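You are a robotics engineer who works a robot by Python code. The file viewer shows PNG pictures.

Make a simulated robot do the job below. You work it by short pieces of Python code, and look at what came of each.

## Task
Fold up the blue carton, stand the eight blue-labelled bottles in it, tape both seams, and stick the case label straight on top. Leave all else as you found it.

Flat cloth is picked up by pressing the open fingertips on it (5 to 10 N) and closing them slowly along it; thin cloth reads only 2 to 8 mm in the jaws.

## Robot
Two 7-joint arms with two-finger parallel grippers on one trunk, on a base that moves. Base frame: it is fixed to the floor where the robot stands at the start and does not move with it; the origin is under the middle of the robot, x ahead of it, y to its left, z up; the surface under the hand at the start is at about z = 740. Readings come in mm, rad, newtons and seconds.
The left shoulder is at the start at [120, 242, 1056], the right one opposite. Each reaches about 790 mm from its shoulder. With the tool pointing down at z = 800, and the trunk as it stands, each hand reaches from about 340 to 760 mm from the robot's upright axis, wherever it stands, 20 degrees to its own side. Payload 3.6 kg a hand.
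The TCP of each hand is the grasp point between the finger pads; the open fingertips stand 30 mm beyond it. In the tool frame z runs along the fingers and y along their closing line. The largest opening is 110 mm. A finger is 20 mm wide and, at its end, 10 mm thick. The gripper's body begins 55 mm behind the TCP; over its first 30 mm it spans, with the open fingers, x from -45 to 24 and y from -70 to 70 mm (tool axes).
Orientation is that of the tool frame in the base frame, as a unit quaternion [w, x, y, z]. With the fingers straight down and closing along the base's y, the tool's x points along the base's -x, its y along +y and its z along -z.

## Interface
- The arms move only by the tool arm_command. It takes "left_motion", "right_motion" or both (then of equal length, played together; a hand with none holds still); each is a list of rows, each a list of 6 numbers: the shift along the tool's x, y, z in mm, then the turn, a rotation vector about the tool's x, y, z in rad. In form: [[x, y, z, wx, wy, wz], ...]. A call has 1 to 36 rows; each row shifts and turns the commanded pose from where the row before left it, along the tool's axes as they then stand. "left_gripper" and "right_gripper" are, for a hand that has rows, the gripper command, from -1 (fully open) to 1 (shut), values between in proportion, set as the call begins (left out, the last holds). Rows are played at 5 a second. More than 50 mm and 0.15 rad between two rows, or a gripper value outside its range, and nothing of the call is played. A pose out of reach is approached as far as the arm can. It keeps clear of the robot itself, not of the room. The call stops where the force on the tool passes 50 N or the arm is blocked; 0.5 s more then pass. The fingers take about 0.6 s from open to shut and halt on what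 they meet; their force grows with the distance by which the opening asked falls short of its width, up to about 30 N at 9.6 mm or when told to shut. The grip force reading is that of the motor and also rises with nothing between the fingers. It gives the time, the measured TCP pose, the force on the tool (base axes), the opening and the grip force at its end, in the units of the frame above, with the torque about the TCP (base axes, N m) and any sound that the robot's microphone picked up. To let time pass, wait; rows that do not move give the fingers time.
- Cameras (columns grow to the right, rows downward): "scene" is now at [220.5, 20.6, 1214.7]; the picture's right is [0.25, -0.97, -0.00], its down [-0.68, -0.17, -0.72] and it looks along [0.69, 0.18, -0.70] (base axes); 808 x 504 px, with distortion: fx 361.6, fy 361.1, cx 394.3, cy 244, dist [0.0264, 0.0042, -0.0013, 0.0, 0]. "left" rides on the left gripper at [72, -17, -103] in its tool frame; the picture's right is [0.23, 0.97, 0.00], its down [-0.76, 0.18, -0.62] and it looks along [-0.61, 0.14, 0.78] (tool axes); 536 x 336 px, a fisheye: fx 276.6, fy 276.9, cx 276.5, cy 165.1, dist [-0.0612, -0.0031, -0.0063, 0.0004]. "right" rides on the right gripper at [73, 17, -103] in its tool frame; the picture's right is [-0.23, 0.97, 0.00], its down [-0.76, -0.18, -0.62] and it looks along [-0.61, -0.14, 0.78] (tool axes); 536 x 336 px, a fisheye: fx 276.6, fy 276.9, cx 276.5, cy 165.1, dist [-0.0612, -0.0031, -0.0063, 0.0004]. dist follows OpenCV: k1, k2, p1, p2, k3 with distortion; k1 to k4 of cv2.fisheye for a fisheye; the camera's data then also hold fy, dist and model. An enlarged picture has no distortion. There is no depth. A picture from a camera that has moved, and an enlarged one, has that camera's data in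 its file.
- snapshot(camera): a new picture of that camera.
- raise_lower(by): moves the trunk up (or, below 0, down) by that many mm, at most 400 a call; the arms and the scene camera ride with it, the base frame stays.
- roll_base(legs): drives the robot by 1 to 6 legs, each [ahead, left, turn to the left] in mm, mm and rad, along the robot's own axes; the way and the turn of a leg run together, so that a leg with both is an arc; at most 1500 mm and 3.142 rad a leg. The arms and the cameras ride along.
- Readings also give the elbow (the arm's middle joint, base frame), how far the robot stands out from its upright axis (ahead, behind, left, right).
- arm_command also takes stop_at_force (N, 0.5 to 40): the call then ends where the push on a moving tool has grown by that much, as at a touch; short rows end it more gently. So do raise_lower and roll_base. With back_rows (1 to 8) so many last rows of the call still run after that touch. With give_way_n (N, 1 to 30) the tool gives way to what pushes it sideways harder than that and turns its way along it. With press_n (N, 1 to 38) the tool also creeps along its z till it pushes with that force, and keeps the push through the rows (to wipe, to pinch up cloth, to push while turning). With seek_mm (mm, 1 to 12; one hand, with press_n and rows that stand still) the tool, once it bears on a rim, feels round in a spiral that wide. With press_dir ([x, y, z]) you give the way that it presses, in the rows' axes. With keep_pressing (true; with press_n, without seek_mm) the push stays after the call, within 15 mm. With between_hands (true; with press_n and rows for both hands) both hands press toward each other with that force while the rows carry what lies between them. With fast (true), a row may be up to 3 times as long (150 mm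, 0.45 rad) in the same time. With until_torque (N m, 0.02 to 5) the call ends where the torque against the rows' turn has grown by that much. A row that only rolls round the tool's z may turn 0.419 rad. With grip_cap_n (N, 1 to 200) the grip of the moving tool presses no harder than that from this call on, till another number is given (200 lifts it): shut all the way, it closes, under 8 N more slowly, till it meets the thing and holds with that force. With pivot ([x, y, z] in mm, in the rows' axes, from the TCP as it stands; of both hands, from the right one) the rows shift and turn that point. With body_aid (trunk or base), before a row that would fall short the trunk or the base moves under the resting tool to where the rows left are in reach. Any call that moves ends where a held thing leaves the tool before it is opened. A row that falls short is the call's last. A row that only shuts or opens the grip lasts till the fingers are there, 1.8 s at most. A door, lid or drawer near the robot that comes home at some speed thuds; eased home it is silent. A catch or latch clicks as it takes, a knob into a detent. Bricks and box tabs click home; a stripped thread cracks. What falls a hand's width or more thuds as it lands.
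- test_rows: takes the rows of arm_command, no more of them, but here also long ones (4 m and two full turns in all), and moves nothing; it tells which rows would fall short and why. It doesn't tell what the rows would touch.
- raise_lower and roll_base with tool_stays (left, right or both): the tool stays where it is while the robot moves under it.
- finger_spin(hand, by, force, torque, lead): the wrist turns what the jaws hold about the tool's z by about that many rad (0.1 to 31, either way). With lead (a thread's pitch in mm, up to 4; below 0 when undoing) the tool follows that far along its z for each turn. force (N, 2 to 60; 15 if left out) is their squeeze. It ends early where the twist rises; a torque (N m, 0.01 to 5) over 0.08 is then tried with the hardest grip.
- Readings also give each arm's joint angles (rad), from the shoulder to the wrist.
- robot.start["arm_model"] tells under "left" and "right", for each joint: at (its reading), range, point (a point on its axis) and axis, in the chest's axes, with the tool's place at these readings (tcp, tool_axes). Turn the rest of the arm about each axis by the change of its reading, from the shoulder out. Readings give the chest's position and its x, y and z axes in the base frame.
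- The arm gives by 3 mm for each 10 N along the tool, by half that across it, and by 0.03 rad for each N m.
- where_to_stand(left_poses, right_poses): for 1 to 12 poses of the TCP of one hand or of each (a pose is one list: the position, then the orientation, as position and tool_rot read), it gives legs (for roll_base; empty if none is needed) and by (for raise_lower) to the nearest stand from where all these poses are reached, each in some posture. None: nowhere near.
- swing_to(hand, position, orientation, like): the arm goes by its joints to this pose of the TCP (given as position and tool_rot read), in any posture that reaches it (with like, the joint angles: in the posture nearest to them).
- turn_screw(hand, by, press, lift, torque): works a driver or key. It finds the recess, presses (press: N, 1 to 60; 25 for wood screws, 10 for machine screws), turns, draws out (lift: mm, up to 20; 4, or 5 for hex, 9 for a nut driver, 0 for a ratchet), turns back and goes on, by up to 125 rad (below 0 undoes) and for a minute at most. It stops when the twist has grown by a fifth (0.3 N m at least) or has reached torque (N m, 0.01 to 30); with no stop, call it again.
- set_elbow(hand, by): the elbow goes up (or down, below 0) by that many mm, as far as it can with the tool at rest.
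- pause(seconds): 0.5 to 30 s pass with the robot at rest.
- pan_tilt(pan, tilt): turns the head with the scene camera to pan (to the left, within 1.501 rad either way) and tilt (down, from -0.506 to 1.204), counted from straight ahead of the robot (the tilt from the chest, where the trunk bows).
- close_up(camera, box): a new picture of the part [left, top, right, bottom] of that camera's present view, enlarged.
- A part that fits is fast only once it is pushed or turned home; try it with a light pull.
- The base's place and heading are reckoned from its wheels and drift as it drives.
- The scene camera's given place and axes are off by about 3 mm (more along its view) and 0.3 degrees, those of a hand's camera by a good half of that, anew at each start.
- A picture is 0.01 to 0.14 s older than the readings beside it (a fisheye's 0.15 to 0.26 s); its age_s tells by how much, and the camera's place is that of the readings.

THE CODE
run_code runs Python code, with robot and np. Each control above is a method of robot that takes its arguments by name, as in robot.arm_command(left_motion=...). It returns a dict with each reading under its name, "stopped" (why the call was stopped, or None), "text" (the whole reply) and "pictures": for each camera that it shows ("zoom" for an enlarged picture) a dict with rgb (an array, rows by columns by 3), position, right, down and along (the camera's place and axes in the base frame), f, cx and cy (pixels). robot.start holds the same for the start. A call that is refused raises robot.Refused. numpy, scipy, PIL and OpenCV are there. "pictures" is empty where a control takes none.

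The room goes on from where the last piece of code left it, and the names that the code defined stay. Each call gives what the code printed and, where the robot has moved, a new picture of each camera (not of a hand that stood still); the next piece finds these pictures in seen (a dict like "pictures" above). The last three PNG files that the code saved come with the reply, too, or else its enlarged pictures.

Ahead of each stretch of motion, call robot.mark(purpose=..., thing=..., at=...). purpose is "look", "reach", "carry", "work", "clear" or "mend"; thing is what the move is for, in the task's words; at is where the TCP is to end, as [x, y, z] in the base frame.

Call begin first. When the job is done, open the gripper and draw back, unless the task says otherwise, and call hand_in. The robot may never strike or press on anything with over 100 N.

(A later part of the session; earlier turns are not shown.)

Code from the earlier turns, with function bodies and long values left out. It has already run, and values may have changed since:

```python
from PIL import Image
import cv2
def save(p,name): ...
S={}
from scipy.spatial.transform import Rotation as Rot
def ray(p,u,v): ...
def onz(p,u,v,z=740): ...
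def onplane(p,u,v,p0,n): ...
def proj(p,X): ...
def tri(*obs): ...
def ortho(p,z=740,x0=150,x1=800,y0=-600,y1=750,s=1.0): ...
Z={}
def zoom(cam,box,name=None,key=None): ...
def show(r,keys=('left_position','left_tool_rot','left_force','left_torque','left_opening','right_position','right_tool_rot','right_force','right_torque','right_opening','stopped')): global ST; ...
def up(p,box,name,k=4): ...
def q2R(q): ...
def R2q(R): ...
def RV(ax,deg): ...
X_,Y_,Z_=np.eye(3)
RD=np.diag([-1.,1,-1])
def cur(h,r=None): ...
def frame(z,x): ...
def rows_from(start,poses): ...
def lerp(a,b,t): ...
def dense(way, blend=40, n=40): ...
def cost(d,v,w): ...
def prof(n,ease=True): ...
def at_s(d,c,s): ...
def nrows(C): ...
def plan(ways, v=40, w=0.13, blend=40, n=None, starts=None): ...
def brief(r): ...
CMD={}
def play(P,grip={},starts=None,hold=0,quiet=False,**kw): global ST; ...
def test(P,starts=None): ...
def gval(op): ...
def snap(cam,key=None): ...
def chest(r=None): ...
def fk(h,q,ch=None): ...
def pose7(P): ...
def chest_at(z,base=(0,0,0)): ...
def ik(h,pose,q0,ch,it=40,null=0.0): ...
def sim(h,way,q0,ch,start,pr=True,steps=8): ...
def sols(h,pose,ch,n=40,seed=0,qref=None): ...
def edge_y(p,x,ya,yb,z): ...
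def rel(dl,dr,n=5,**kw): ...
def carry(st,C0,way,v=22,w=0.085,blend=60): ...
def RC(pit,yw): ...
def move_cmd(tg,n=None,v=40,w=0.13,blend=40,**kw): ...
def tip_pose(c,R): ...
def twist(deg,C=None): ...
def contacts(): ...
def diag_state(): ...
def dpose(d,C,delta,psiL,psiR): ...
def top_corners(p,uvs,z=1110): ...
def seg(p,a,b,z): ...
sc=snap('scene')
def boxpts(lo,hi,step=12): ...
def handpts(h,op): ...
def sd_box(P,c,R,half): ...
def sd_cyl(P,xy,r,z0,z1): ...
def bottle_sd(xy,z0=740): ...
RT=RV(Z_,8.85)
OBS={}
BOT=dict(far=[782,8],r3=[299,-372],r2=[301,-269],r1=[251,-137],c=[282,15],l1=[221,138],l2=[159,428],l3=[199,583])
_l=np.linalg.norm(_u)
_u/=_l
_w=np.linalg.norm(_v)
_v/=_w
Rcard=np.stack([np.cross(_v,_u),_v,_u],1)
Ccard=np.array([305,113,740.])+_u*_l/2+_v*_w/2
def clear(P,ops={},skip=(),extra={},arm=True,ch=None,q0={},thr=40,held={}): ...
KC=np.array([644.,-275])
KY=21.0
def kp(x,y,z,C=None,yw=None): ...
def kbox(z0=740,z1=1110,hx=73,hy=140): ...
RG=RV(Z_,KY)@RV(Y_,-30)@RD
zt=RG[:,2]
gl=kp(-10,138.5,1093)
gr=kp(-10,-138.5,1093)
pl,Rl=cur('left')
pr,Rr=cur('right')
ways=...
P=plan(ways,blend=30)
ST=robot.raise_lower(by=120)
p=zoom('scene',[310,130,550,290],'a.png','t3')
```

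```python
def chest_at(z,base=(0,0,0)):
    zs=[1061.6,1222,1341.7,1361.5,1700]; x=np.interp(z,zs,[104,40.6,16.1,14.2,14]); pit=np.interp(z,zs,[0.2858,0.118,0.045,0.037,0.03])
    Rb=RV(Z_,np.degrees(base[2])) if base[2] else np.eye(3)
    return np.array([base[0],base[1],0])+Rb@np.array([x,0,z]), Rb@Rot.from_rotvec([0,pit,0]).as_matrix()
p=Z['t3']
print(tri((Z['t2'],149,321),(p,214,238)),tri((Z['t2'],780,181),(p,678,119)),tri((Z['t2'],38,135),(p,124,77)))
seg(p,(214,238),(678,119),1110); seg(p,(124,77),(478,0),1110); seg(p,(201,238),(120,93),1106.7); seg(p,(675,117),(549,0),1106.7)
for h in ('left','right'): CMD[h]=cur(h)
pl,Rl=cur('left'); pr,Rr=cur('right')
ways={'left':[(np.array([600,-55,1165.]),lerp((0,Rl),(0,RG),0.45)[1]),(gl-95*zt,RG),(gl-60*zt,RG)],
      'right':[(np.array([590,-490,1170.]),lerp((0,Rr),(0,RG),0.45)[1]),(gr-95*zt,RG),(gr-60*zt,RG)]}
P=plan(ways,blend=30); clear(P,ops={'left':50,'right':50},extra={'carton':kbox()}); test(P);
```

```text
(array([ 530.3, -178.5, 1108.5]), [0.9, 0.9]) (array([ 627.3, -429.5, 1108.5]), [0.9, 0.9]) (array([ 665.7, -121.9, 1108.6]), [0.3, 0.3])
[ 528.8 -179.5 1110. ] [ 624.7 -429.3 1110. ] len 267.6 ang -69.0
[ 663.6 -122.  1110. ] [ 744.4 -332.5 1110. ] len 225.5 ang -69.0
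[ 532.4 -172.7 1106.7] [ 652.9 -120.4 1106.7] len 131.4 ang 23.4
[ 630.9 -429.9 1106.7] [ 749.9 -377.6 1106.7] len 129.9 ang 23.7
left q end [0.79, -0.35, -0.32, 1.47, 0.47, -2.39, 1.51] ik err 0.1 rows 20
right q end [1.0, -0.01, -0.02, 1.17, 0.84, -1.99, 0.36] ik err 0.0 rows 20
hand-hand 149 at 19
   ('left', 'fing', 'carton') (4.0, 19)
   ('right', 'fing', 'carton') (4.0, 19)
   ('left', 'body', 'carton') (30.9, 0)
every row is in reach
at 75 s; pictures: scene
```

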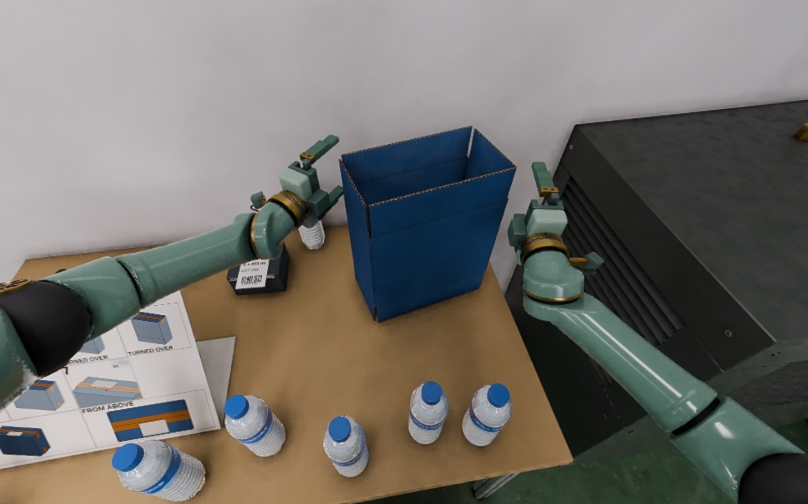

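```python
KC=np.array([643.3,-275]); KY=21.0
gl=kp(-8,138,1093); gr=kp(-8,-138,1093)
ways={'left':[(np.array([600,-55,1165.]),lerp((0,Rl),(0,RG),0.45)[1]),(gl-100*zt,RG),(gl-68*zt,RG)],
      'right':[(np.array([590,-490,1170.]),lerp((0,Rr),(0,RG),0.45)[1]),(gr-100*zt,RG),(gr-68*zt,RG)]}
move_cmd(ways,blend=30,grip={'left':gval(40),'right':gval(40)});
print(gl-68*zt,gr-68*zt,ST['left_joint angles'],ST['right_joint angles'])
```

```text
left [557.2, -161.4, 1152.8] z [0.465, 0.184, -0.866] x [-0.81, -0.31, -0.5] F [-0.3, 0.2, -0.1] T [0.0, 0.02, 0.0] op 40.6 gf 0.1 elb [332.9, 45.9, 1244.4]
right [652.7, -420.9, 1150.7] z [0.466, 0.177, -0.867] x [-0.81, -0.31, -0.5] F [0.3, 0.5, 0.4] T [0.03, -0.04, 0.0] op 40.4 gf 0.1 elb [304.7, -455.5, 1186.1]
stopped: None ["left joints allow a turn about the tool's z of: [5.236, -1.396]", "right joints allow a turn about the tool's z of: [3.142, -3.665]"]
[ 554.6 -161.2 1151.9] [ 653.5 -418.9 1151.9] [1.253, 0.164, -1.138, 1.471, 1.456, -2.299, 2.224] [0.995, -0.01, -0.003, 1.196, 0.846, -2.026, 0.374]
at 81 s; pictures: scene, right, left
```

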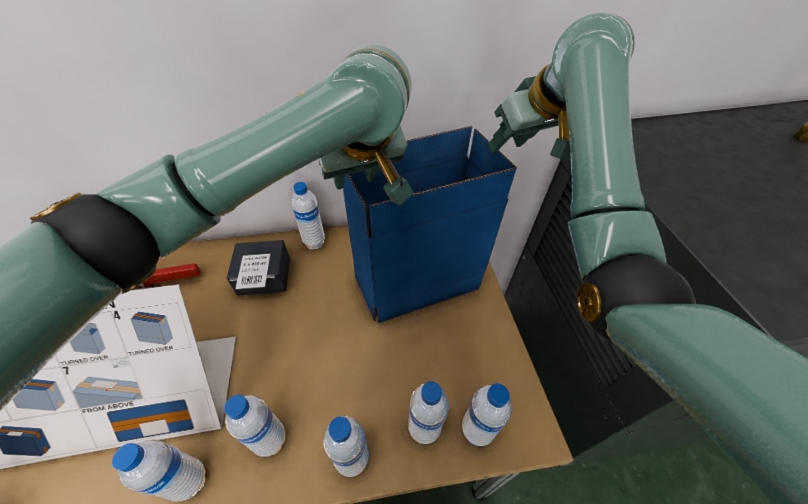

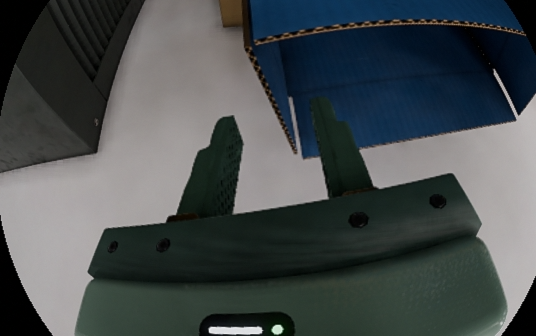

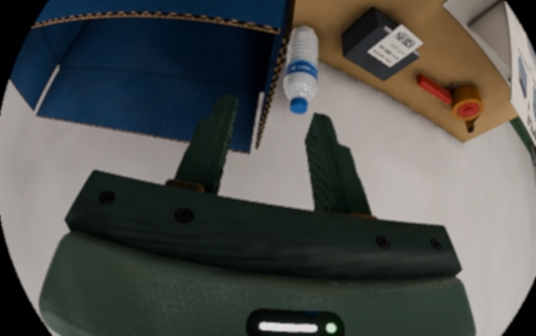

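```python
def tok(X): return RV(Z_,-KY)@(np.array(X)-np.r_[KC,0])
pr_=snap('right'); pl_=snap('left')
for uv in ((247,50),(297,152),(255,41),(303,158),(516,120)): print('R',tok(onz(pr_,*uv,1105)))
for uv in ((282,38),(256,148),(278,33),(250,153)): print('L',tok(onz(pl_,*uv,1105)))
print(tok(cur('left')[0]),tok(cur('right')[0]))
```

```text
R [ -65.9 -145.  1105. ]
R [  62.8 -138.  1105. ]
R [ -70.5 -139.8 1105. ]
R [  78.4 -134.4 1105. ]
R [  76.6  134.7 1105. ]
L [ -66.   129.9 1105. ]
L [  64.4  135.9 1105. ]
L [ -68.7  127.4 1105. ]
L [  77.5  132.  1105. ]
[ -39.7  136.9 1152.8] [ -43.5 -139.6 1150.7]
at 81 s; pictures: none, as the robot has not moved
```

```python
def sync(*hs):
    for h in hs or ('left','right'): CMD[h]=cur(h)
sync()
RG=RV(Z_,22.5)@RV(Y_,-30)@RD
gl=kp(-8,134,1093); gr=kp(-8,-141,1093)
move_cmd({'left':[(gl,RG)],'right':[(gr,RG)]},v=20,quiet=True)
move_cmd({'left':[(gl,RG)],'right':[(gr,RG)]},n=4,grip={'left':1,'right':1});
```

```text
left [587.1, -154.2, 1093.6] z [0.462, 0.193, -0.866] x [-0.8, -0.33, -0.5] F [-0.6, 3.1, 0.4] T [0.16, 0.04, 0.06] op 2.6 gf 30.2 elb [326.8, 36.9, 1223.2]
right [688.3, -408.8, 1094.0] z [0.469, 0.186, -0.864] x [-0.8, -0.33, -0.5] F [1.1, -2.7, -0.3] T [-0.11, -0.14, 0.08] op 3.1 gf 30.7 elb [318.9, -461.9, 1200.8]
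stopped: None ["left joints allow a turn about the tool's z of: [5.061, -1.571]", "right joints allow a turn about the tool's z of: [3.316, -3.316]"]
at 83 s; pictures: scene, right, left
```

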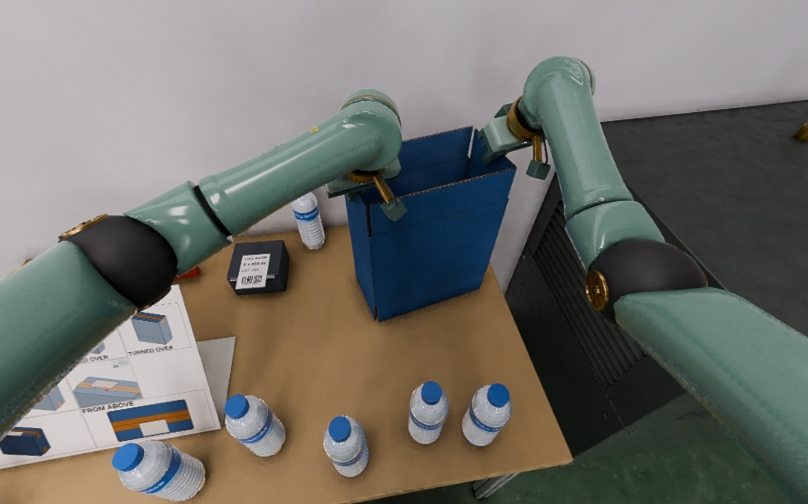

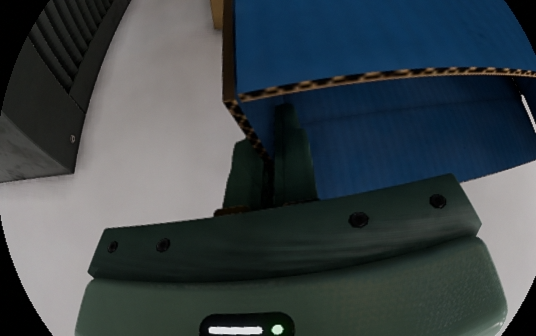

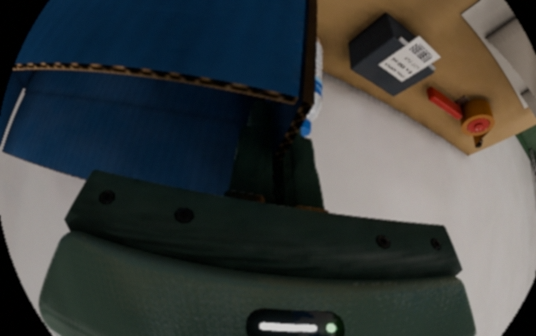

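```python
u=RV(Z_,KY)@Y_
st={'left':(CMD['left'][0]+1.2*u,CMD['left'][1]),'right':(CMD['right'][0]-1.2*u,CMD['right'][1])}
C0=np.r_[KC,1093]+RV(Z_,KY)@[0,-3,0]
way=[(C0+[-8,2,10],RV(Z_,-1)),(np.array([495,-237,1103.]),RV(Z_,-20.5)),(np.array([487,-235,1093.]),RV(Z_,-21.5))]
P,T=carry(st,C0,way,v=22,w=0.06,blend=20)
clear(P,ops={'left':3,'right':3}); test(P);
```

```text
left q end [1.02, 0.55, -1.15, 1.98, 1.31, -2.04, 1.87] ik err 0.2 rows 10
right q end [0.39, -0.24, -0.12, 2.03, 0.63, -2.37, 0.88] ik err 0.1 rows 10
hand-hand 149 at 1
every row is in reach
at 83 s; pictures: scene
```

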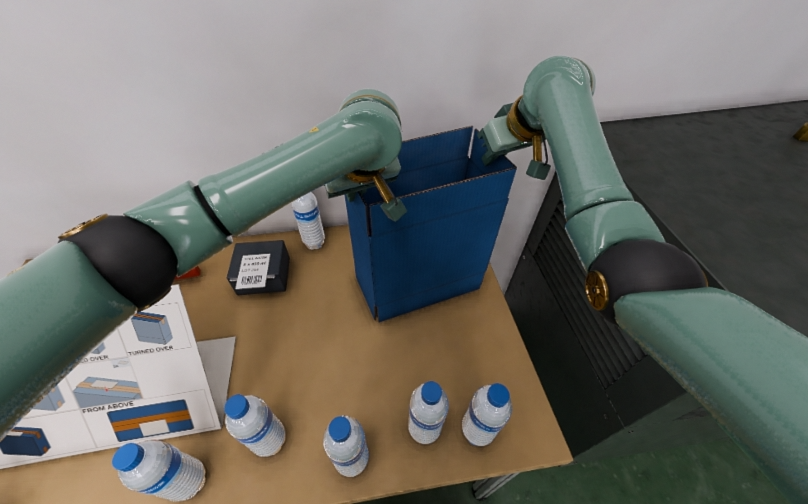

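```python
robot.mark(purpose='carry', thing='blue carton', at=P['right'][-1][0].tolist())
ST=robot.set_elbow(hand='right',by=90); brief(ST); print(ST['right_joint angles'])
if ST['right_elbow'][1]<-480:
    play(P,starts=st); print(ST['left_joint angles'],ST['right_joint angles'])
```

```text
left [587.1, -154.0, 1093.5] z [0.46, 0.195, -0.867] x [-0.8, -0.33, -0.5] F [-0.9, 3.7, 0.8] T [0.21, 0.05, 0.0] op 2.6 gf 29.8 elb [325.6, 37.0, 1221.4]
right [688.4, -409.3, 1093.7] z [0.468, 0.187, -0.863] x [-0.8, -0.33, -0.5] F [2.2, -3.5, 0.0] T [-0.19, -0.14, 0.06] op 3.1 gf 29.7 elb [332.8, -547.3, 1286.4]
stopped: None []
[1.421, 0.387, -1.443, 0.874, 1.644, -1.134, 0.419]
left [479.6, -97.2, 1094.8] z [0.5, 0.011, -0.866] x [-0.87, -0.02, -0.5] F [0.0, 4.1, 0.1] T [0.27, 0.01, 0.17] op 2.6 gf 29.8 elb [277.9, 159.4, 1194.3]
right [478.3, -371.9, 1091.8] z [0.506, 0.007, -0.863] x [-0.86, -0.02, -0.51] F [1.1, -2.7, 3.7] T [-0.17, -0.17, -0.03] op 3.1 gf 29.7 elb [285.1, -644.1, 1300.8]
stopped: None ["left joints allow a turn about the tool's z of: [5.061, -1.745]", "right joints allow a turn about the tool's z of: [1.222, -5.061]"]
[1.038, 0.545, -1.157, 1.983, 1.33, -2.049, 1.897] [1.459, 0.721, -1.665, 2.035, 1.321, -1.593, 1.88]
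at 88 s; pictures: scene, right, left
```

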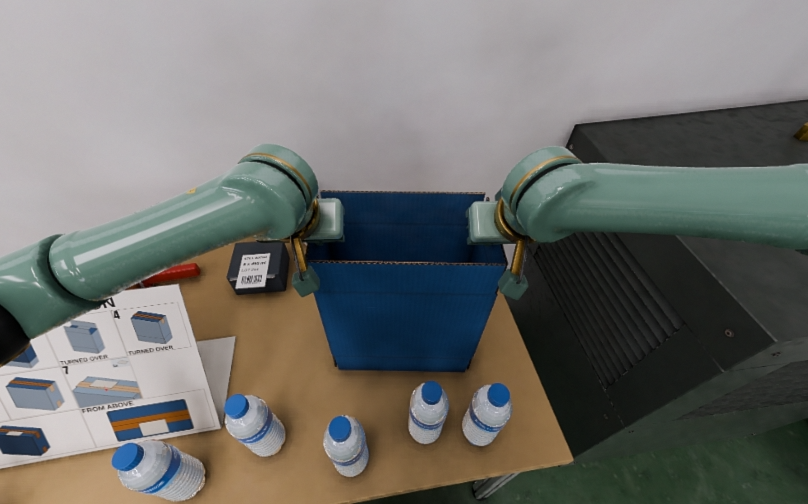

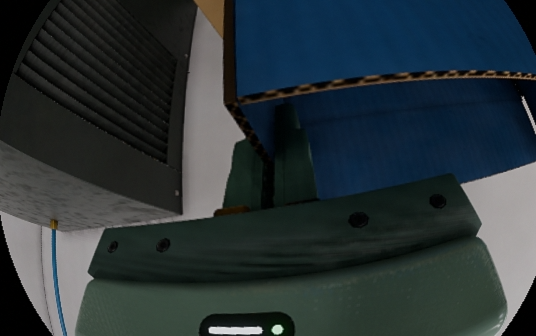

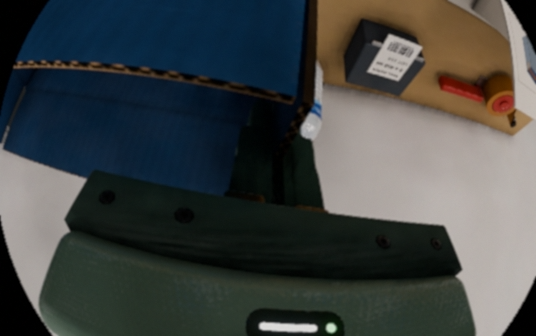

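```python
p=zoom('scene',[300,170,520,300],None,'t4')
KC=np.array([487.,-234.6]); KY=0.0
ZS=1034.5   # hinge height of the short flaps
def short_pose(side,th,r=33,op=50,x=4,pitch=0,zs=None,e=2):
    t=np.radians(th); s=r*np.sin(t)-e*np.cos(t); h=r*np.cos(t)+e*np.sin(t)
    s+=8*np.clip((th-80)/20,0,1)
    R=RV(Z_,KY)@RV(Y_,-pitch)@RD
    tip=kp(x,side*(138-s-op/2),(zs or ZS)+h)
    return (tip-30*R[:,2],R)
P={h:[] for h in ('left','right')}
for h,sd in (('left',1),('right',-1)):
    a=CMD[h]; b=short_pose(sd,0)
    tipa=a[0]+30*a[1][:,2]; tipb=b[0]+30*b[1][:,2]
    for t,tt in ((0.0,0),(0.08,0.0),(0.3,0.2),(0.55,0.45),(0.8,0.75),(1,1)):
        R=lerp(a,b,t)[1]; P[h].append((tipa+(tipb-tipa)*tt-30*R[:,2],R))
    P[h]+=[short_pose(sd,th) for th in (15,30,45,60,72,80)]
Pfull={h:P[h]+[short_pose(sd,th) for th in (100,120,135)] for h,sd in (('left',1),('right',-1))}
clear(Pfull,ops={'left':50,'right':50}); r=test(Pfull)
if 'every row' in r['text']:
    robot.mark(purpose='work', thing='short bottom flaps of the blue carton', at=Pfull['left'][-1][0].tolist())
    play(P,starts=dict(CMD),grip={'left':gval(50),'right':gval(50)},hold=2)
```

```text
left q end [1.13, 0.24, -1.17, 1.37, 1.78, -2.12, 1.73] ik err 0.1 rows 15
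right q end [1.45, 0.38, -1.67, 1.44, 1.94, -1.66, 1.57] ik err 0.1 rows 15
hand-hand 16 at 12
every row is in reach
left [489.2, -154.2, 1075.8] z [0.002, 0.01, -1.0] x [-1.0, 0.0, -0.0] F [0.1, 5.3, 8.9] T [0.37, -0.07, 0.03] op 51.4 gf 2.7 elb [323.7, 79.6, 1222.7]
right [492.0, -315.1, 1077.7] z [0.004, -0.008, -1.0] x [-1.0, -0.0, -0.0] F [2.8, -5.5, 6.4] T [-0.35, 0.02, 0.03] op 50.9 gf 2.7 elb [331.6, -551.8, 1307.4]
stopped: None ["left joints allow a turn about the tool's z of: [5.061, -1.222]", "right joints allow a turn about the tool's z of: [1.92, -4.887]"]
at 92 s; pictures: scene, right, left, 140_zoom.png
```

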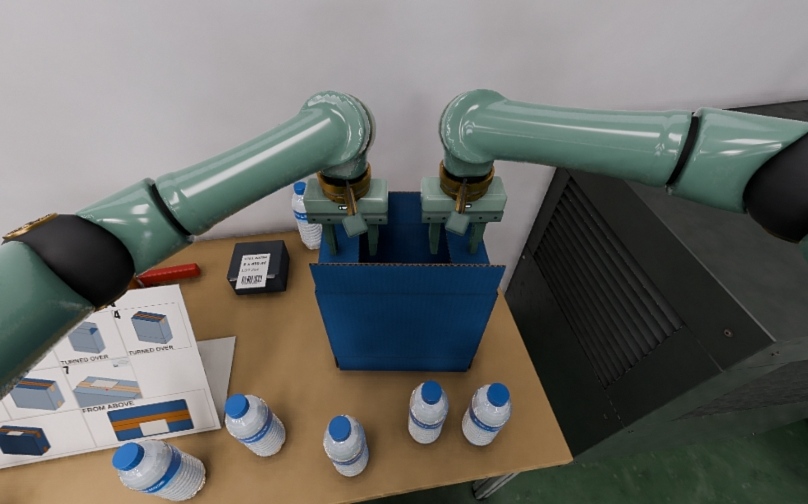

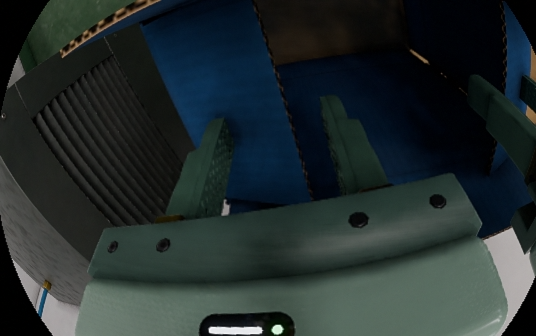

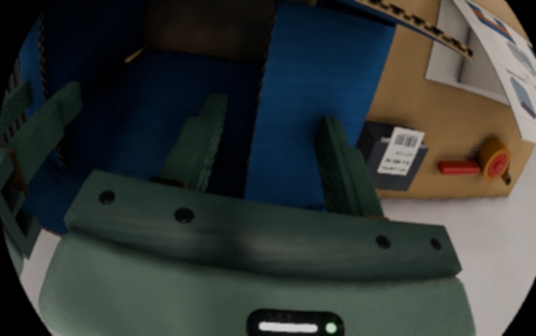

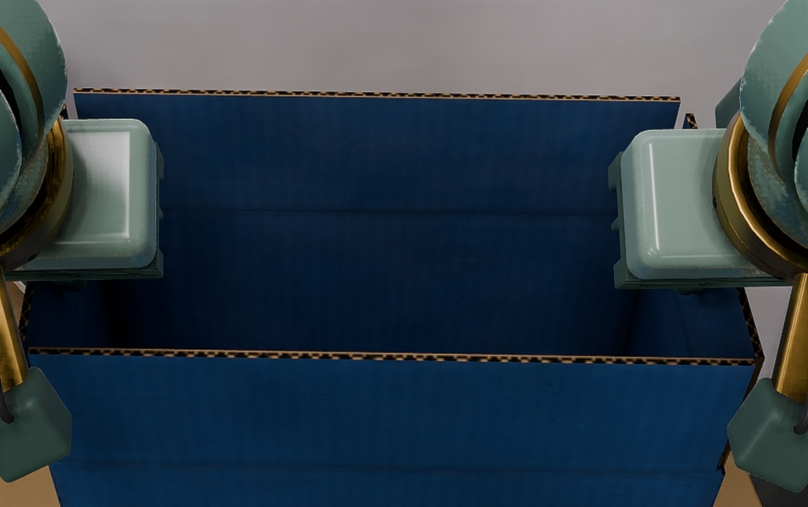

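```python
P={h:[short_pose(sd,th) for th in (88,96,104,112)] for h,sd in (('left',1),('right',-1))}
play(P,starts=dict(CMD),hold=3);
```

```text
left [490.7, -161.5, 1058.9] z [0.0, 0.008, -1.0] x [-1.0, 0.0, 0.0] F [-0.2, 3.0, 5.5] T [0.31, 0.01, 0.04] op 51.1 gf 2.1 elb [318.3, 70.3, 1218.1]
right [491.5, -306.0, 1059.6] z [0.002, -0.004, -1.0] x [-1.0, -0.0, -0.0] F [-0.2, -1.7, 5.7] T [-0.27, -0.03, 0.0] op 50.6 gf 0.6 elb [333.9, -548.0, 1297.5]
stopped: None ["left joints allow a turn about the tool's z of: [4.887, -1.222]", "right joints allow a turn about the tool's z of: [1.745, -4.712]"]
at 93 s; pictures: scene, right, left
```

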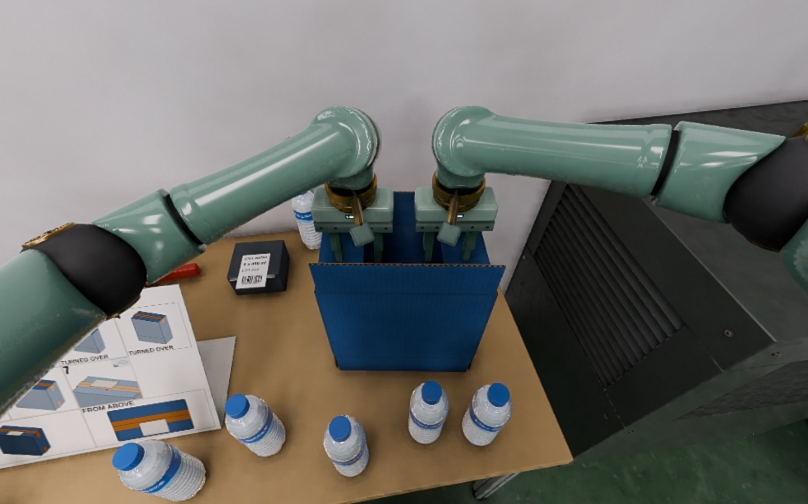

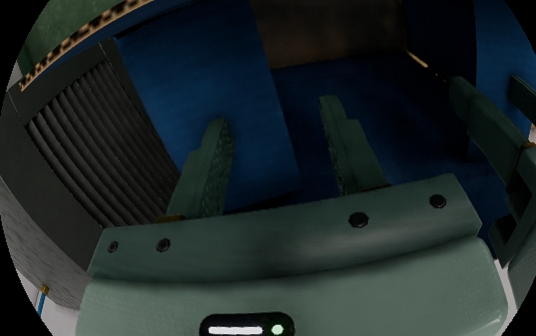

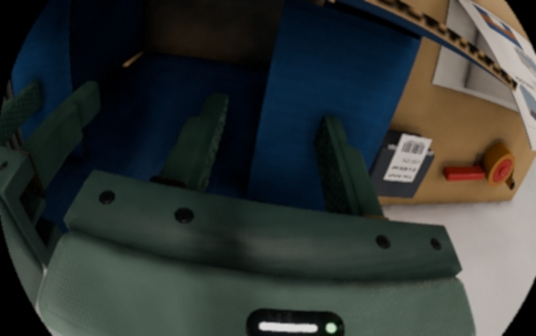

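```python
P={h:[short_pose(sd,th,r=35) for th in (120,128,135,140)] for h,sd in (('left',1),('right',-1))}
play(P,starts=dict(CMD),hold=4);
S['fr']=snap('right'); S['fl']=snap('left')
```

```text
left [489.9, -156.5, 1043.6] z [-0.004, 0.0, -1.0] x [-1.0, 0.0, 0.0] F [-0.5, -0.2, 6.7] T [0.25, 0.04, 0.04] op 50.5 gf 0.0 elb [316.4, 71.3, 1207.3]
right [490.2, -312.6, 1042.6] z [0.004, -0.002, -1.0] x [-1.0, -0.0, -0.0] F [1.7, 0.3, 6.1] T [-0.22, -0.04, 0.08] op 50.2 gf 0.1 elb [331.9, -550.0, 1286.4]
stopped: None ["left joints allow a turn about the tool's z of: [4.712, -1.222]", "right joints allow a turn about the tool's z of: [1.745, -4.712]"]
at 95 s; pictures: scene, right, left
```

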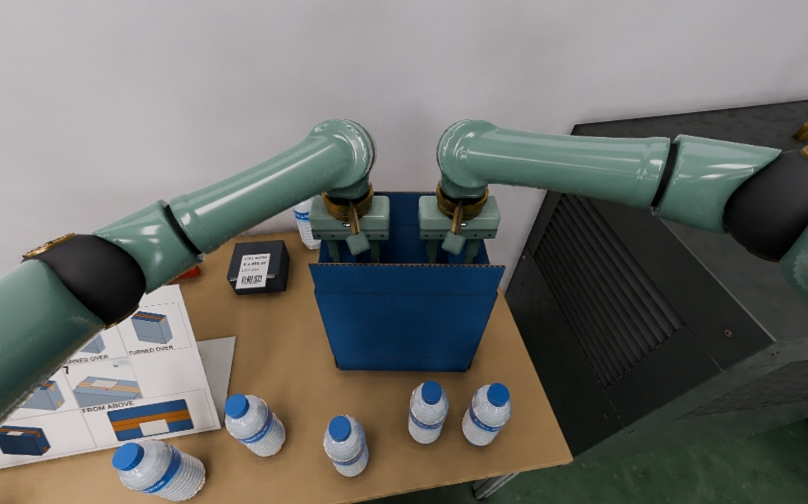

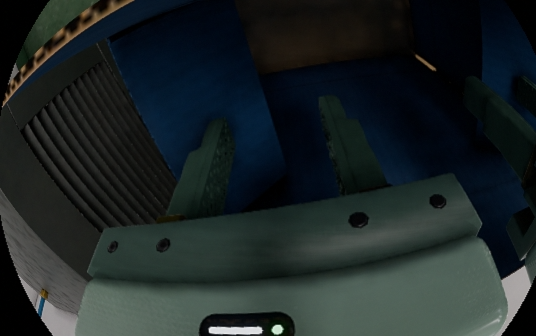

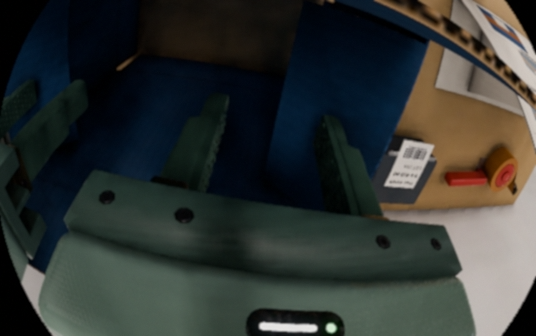

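```python
def flap_short(side,th,zs=None):
    t=np.radians(th); zs=zs or ZS
    a=kp(-68,side*138,zs); b=kp(68,side*138,zs); d=RV(Z_,KY)@np.array([0,-side*np.sin(t),np.cos(t)])*70.5
    return [a,a+d,b+d,b]
def overlay(p,polys,name,k=2,gain=1.0):
    im=cv2.resize(np.clip(p['rgb']*gain,0,255).astype(np.uint8),None,fx=k,fy=k,interpolation=cv2.INTER_CUBIC)
    cols=[(255,255,0),(255,0,0),(0,255,0),(255,0,255),(0,255,255),(255,128,0)]
    for j,pl in enumerate(polys):
        pts=np.vstack([np.linspace(pl[i],pl[i+1],12) for i in range(len(pl)-1)])
        uv=(proj(p,pts)+0.5)*k-0.5
        cv2.polylines(im,[np.round(uv*16).astype(np.int32)],False,cols[j%6],1,cv2.LINE_AA,4)
    Image.fromarray(im).save(name)
overlay(S['fr'],[flap_short(-1,t) for t in (110,125,140)],'a.png',gain=2)
P={h:[short_pose(sd,th,r=35) for th in (130,118,105,93)]+[(short_pose(sd,93,r=35)[0]+[0,sd*3,10],RD)] for h,sd in (('left',1),('right',-1))}
play(P,starts=dict(CMD),hold=4);
overlay(snap('right'),[flap_short(-1,t) for t in (80,90,100)],'b.png',gain=2)
overlay(snap('left'),[flap_short(1,t) for t in (80,90,100)],'c.png',gain=2)
```

```text
left [489.2, -161.8, 1075.4] z [-0.0, -0.002, -1.0] x [-1.0, 0.01, -0.0] F [-0.4, -0.4, 0.7] T [0.04, 0.01, 0.03] op 50.4 gf 0.1 elb [324.2, 74.4, 1226.3]
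right [490.8, -308.2, 1073.0] z [0.004, 0.004, -1.0] x [-1.0, -0.0, -0.0] F [-0.5, -0.3, -0.4] T [-0.02, -0.02, 0.03] op 50.2 gf 0.0 elb [333.3, -549.6, 1304.5]
stopped: None ["left joints allow a turn about the tool's z of: [5.061, -1.222]", "right joints allow a turn about the tool's z of: [1.92, -5.061]"]
at 97 s; pictures: scene, right, left, a.png, b.png, c.png
```

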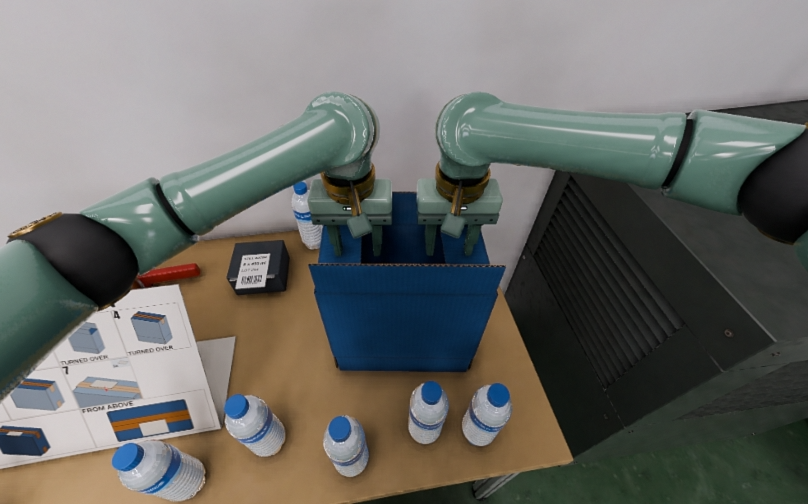

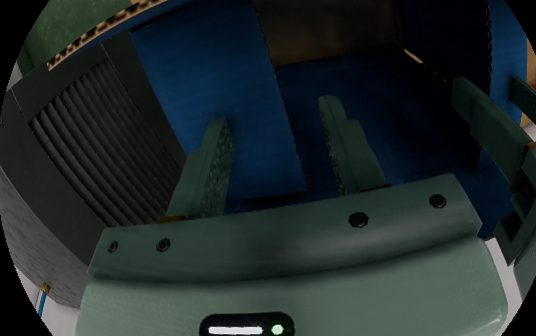

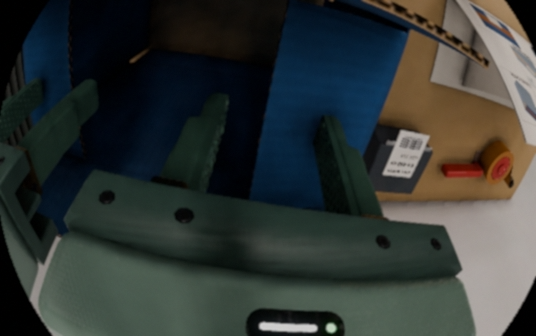

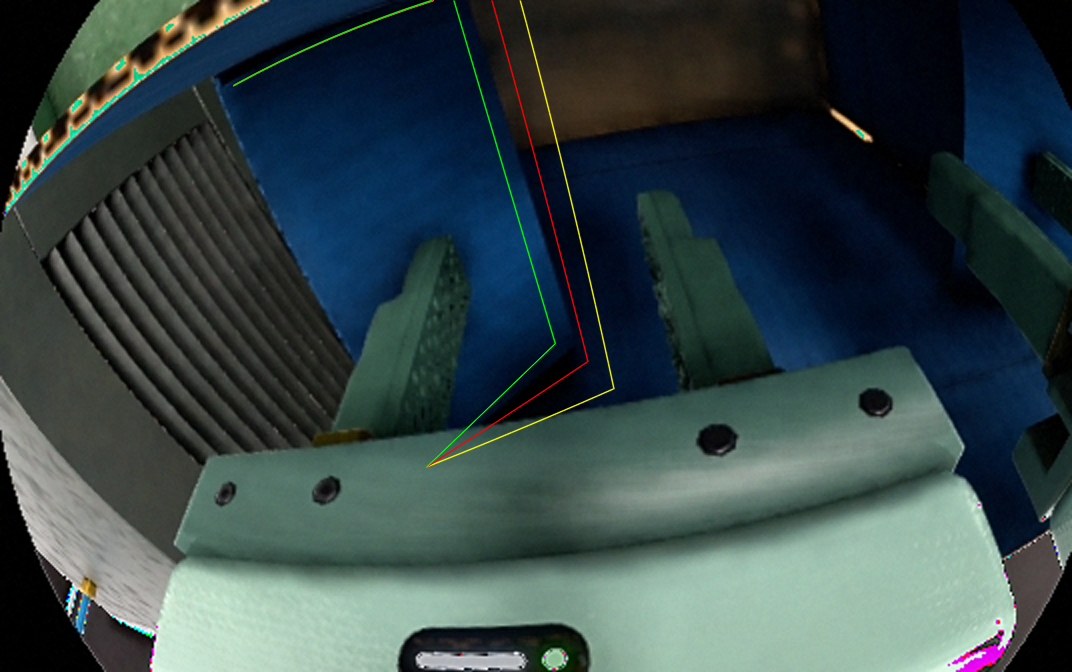

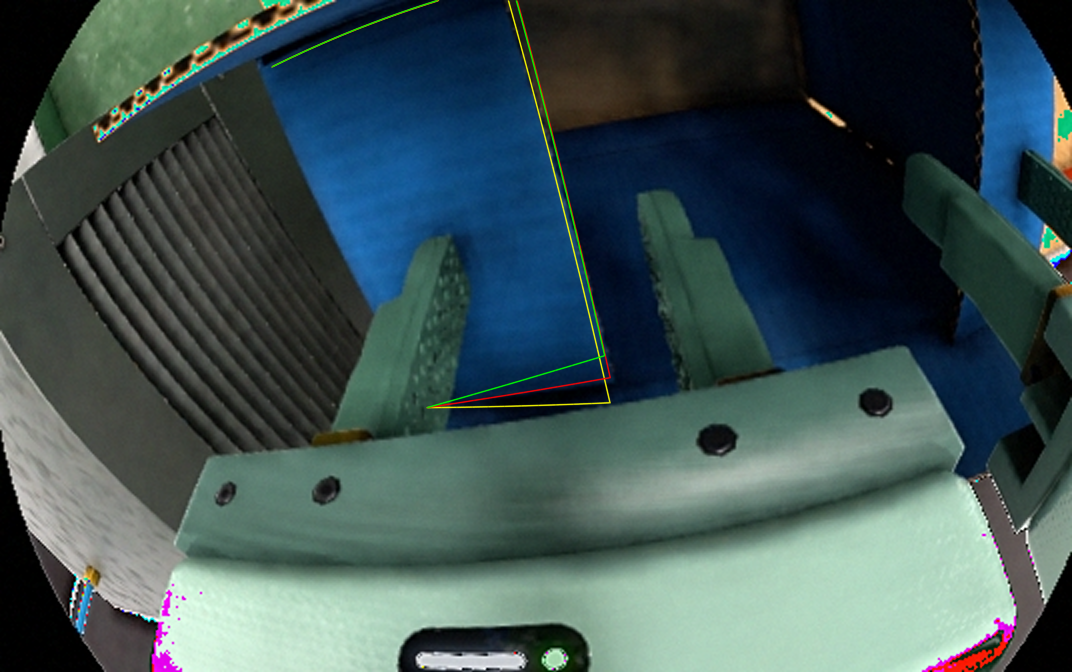

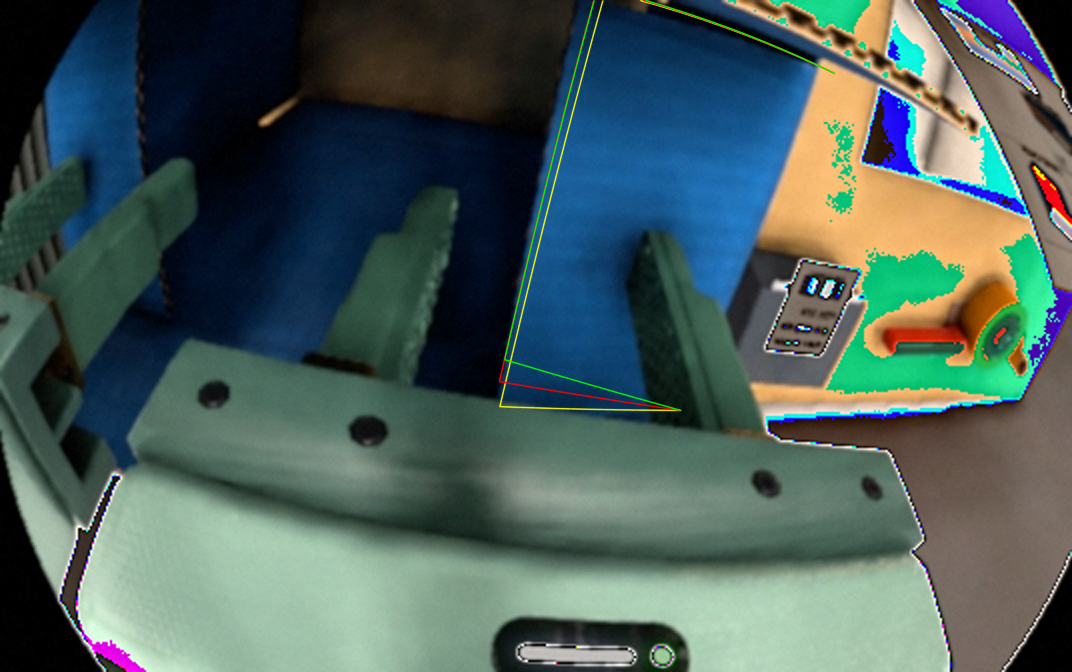

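```python
P={h:[short_pose(sd,th,r=r_) for th,r_ in ((95,40),(115,41),(130,42),(142,42),(150+d,42),(155+d,42))] for h,sd,d in (('left',1,3),('right',-1,0))}
play(P,starts=dict(CMD),hold=3);
overlay(snap('right'),[flap_short(-1,t) for t in (130,140,150)],'a.png',gain=2.0)
P={h:[short_pose(sd,th,r=40) for th in (145,125,105)]+[(short_pose(sd,93,r=35)[0]+[0,sd*3,15],RD)] for h,sd in (('left',1),('right',-1))}
play(P,starts=dict(CMD),hold=2);
overlay(snap('right'),[flap_short(-1,t) for t in (80,90,100)],'b.png',gain=1.0)
overlay(snap('left'),[flap_short(1,t) for t in (80,90,100)],'c.png',gain=1.0)
```

```text
left [488.3, -149.5, 1029.4] z [-0.002, -0.002, -1.0] x [-1.0, 0.01, 0.0] F [-0.7, -2.0, 3.6] T [0.1, 0.07, -0.01] op 50.2 gf 0.1 elb [310.3, 78.7, 1197.0]
right [489.9, -314.6, 1028.8] z [0.006, 0.006, -1.0] x [-1.0, -0.0, -0.01] F [-0.2, 2.5, 2.5] T [0.02, -0.05, 0.03] op 49.7 gf 0.1 elb [331.5, -549.8, 1277.9]
stopped: None ["left joints allow a turn about the tool's z of: [4.712, -1.396]", "right joints allow a turn about the tool's z of: [1.745, -4.712]"]
left [490.0, -158.7, 1079.9] z [-0.0, -0.002, -1.0] x [-1.0, 0.01, -0.0] F [0.4, 0.2, 0.1] T [-0.01, -0.04, 0.01] op 50.5 gf 0.0 elb [326.3, 74.4, 1229.3]
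right [492.6, -305.7, 1081.7] z [0.002, 0.006, -1.0] x [-1.0, -0.0, -0.0] F [0.5, 0.2, -0.7] T [-0.01, -0.06, 0.01] op 50.1 gf 0.0 elb [333.6, -547.0, 1309.1]
stopped: None ["left joints allow a turn about the tool's z of: [5.061, -1.222]", "right joints allow a turn about the tool's z of: [1.92, -4.887]"]
at 100 s; pictures: scene, right, left, a.png, b.png, c.png
```

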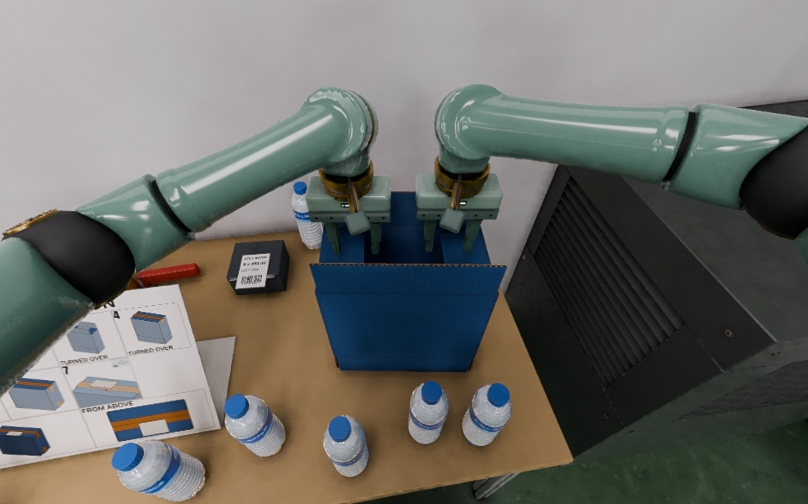

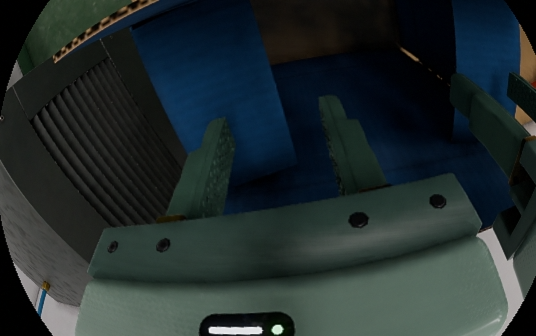

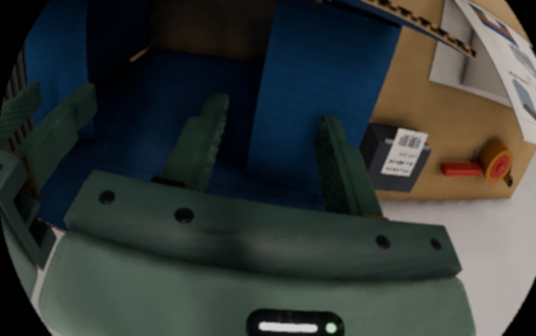

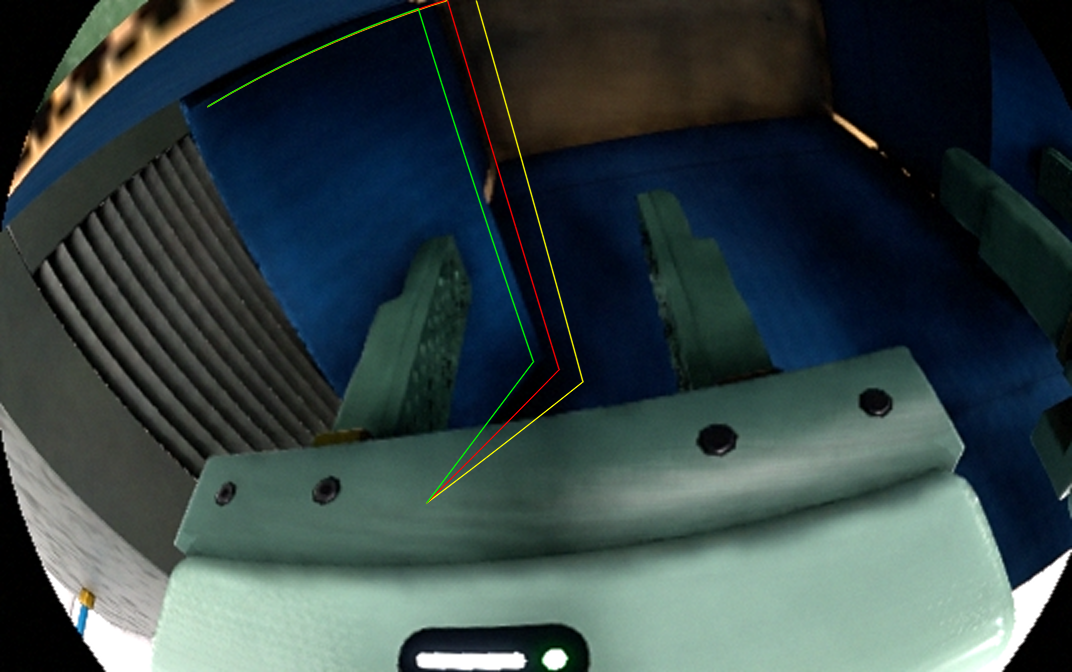

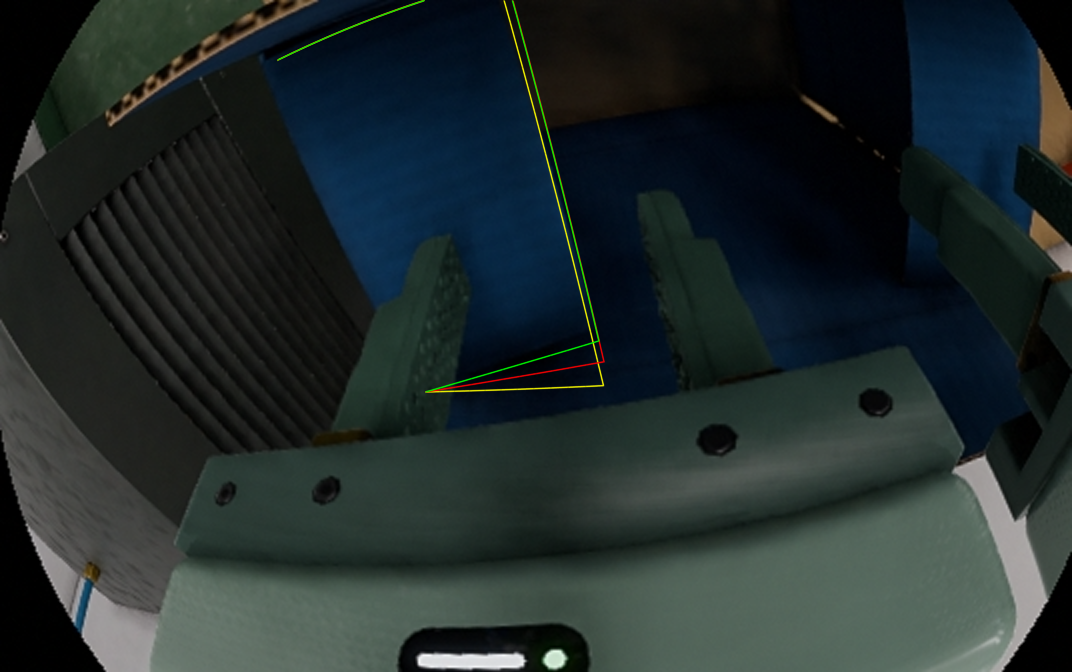

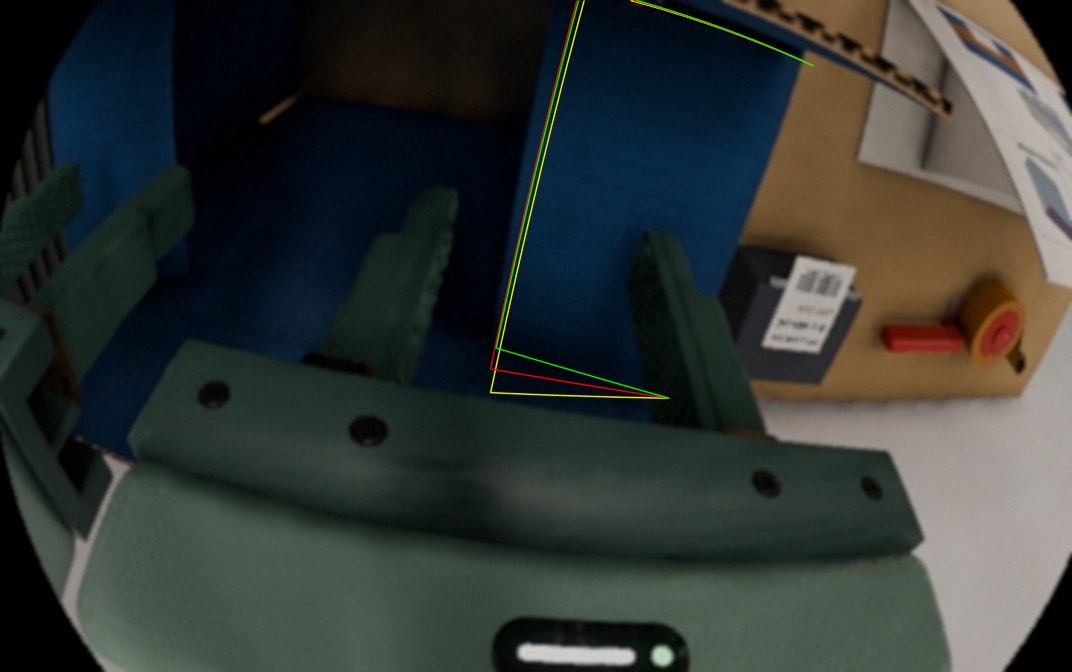

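```python
ZL=1038.0
def Rlean(h,lean):
    sd=1 if h=='left' else -1
    return RV(Z_,KY)@frame([0,-sd*np.sin(np.radians(lean)),-np.cos(np.radians(lean))],[0,sd,0])
def long_pose(h,fs,th,r=50,lean=30,y=4,gap=0,zl=None,e=2):
    # fs: +1 far flap, -1 near flap
    sd=1 if h=='left' else -1
    t=np.radians(th); s=r*np.sin(t)-e*np.cos(t); hh=r*np.cos(t)+e*np.sin(t)
    s+=-8.5+17*np.clip((th-84)/12,0,1)*0.5-gap
    R=Rlean(h,lean)
    tip=kp(fs*(70.5-s),sd*y,(zl or ZL)+hh+10*np.sin(np.radians(lean)))
    return (tip-30*R[:,2],R)
sync()
pl,Rl=cur('left'); pr,Rr=cur('right')
A={'left':long_pose('left',-1,0,gap=12),'right':long_pose('right',1,0,gap=12)}
ways={'left':[(pl+[0,18,85],RD),(kp(-70,75,1175),lerp((0,RD),A['left'],0.7)[1]),(A['left'][0]+[0,10,35],A['left'][1]),A['left']],
      'right':[(pr+[0,-18,85],RD),(kp(60,-75,1175),lerp((0,RD),A['right'],0.7)[1]),(A['right'][0]+[0,-10,35],A['right'][1]),A['right']]}
P=plan(ways,blend=25)
def flapbox(fs): 
    c=kp(fs*70.5,0,1070); R=RV(Z_,KY); return lambda P: sd_box(P,c,R,np.array([1.5,135,38.5]))
Pf={'left':[long_pose('left',-1,t) for t in (0,30,60,90)],'right':[long_pose('right',1,t) for t in (0,30,60,90)]}
clear(P,ops={'left':0,'right':0},extra={'fn':flapbox(-1),'ff':flapbox(1)},thr=15)
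clear({h:P[h][-1:]+Pf[h] for h in P},ops={'left':0,'right':0},arm=False)
test({h:P[h]+Pf[h] for h in P});
```

```text
left q end [0.73, 0.19, -0.68, 1.93, 1.84, -2.27, 0.38] ik err 0.0 rows 17
right q end [1.29, 0.22, -1.08, 0.97, 2.0, -1.68, -0.42] ik err 0.0 rows 17
hand-hand 26 at 0
   ('left', 'fing', 'fn') (8.1, 16)
   ('right', 'fing', 'ff') (8.1, 16)
hand-hand 15 at 4
every row is in reach
at 100 s; pictures: scene
```

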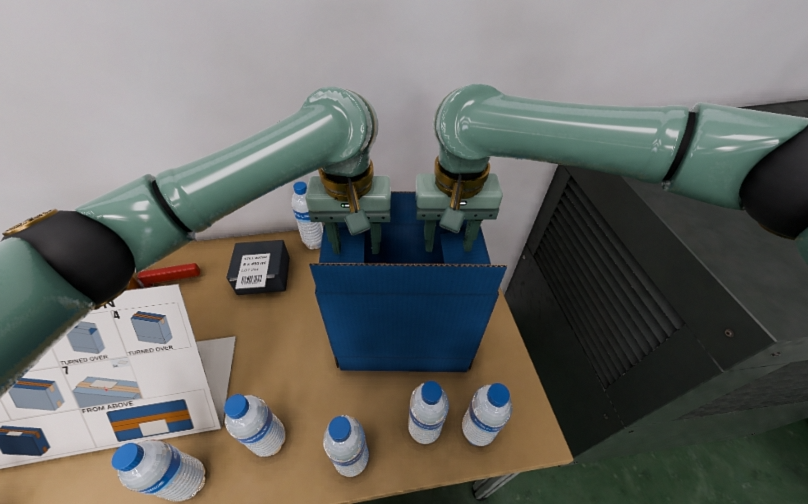

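```python
p=zoom('scene',[300,180,520,290],None,'t5')
sc=snap('scene')
print(onz(sc,309.5,264,1108.5),onz(sc,504.5,265,1108.5),onz(sc,405,192,1108.5))
print(onz(Z['t4'],75,90,1108.5),onz(Z['t4'],680,99,1108.5),onz(Z['t4'],28,350,1108.5),onz(Z['t4'],752,360,1108.5))
robot.mark(purpose='reach', thing='long bottom flaps of the blue carton', at=A['left'][0].tolist())
A={'left':long_pose('left',-1,0,gap=16,y=8),'right':long_pose('right',1,0,gap=14,y=8)}
ways={'left':[(pl+[0,18,85],RD),(kp(-75,75,1175),lerp((0,RD),A['left'],0.7)[1]),(A['left'][0]+[0,10,35],A['left'][1]),A['left']],
      'right':[(pr+[0,-18,85],RD),(kp(60,-75,1175),lerp((0,RD),A['right'],0.7)[1]),(A['right'][0]+[0,-10,35],A['right'][1]),A['right']]}
move_cmd(ways,blend=25,grip={'left':gval(0)-0.01,'right':gval(0)-0.01}); print(A['left'][0],A['right'][0])
```

```text
[ 412.8 -103.2 1108.5] [ 411.3 -366.5 1108.5] [ 561.6 -235.2 1108.5]
[ 564.3  -97.3 1108.5] [ 558.6 -364.3 1108.5] [ 417.2  -99.9 1108.5] [ 412.8 -366.8 1108.5]
left [387.7, -214.3, 1121.6] z [0.001, -0.504, -0.864] x [-0.01, 0.86, -0.5] F [0.1, -0.5, 0.8] T [-0.01, -0.02, -0.01] op 0.0 gf 23.4 elb [249.1, 68.9, 1114.3]
right [581.2, -260.1, 1116.6] z [0.004, 0.5, -0.866] x [-0.0, -0.87, -0.5] F [-0.7, 0.7, 0.1] T [-0.01, 0.03, 0.01] op 0.2 gf 23.2 elb [336.8, -505.4, 1254.0]
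stopped: None ["left joints allow a turn about the tool's z of: [3.665, -2.618]", "right joints allow a turn about the tool's z of: [3.84, -2.618]"]
[ 390.  -211.6 1119. ] [ 582.  -257.6 1119. ]
at 104 s; pictures: scene, right, left, 162_zoom.png
```

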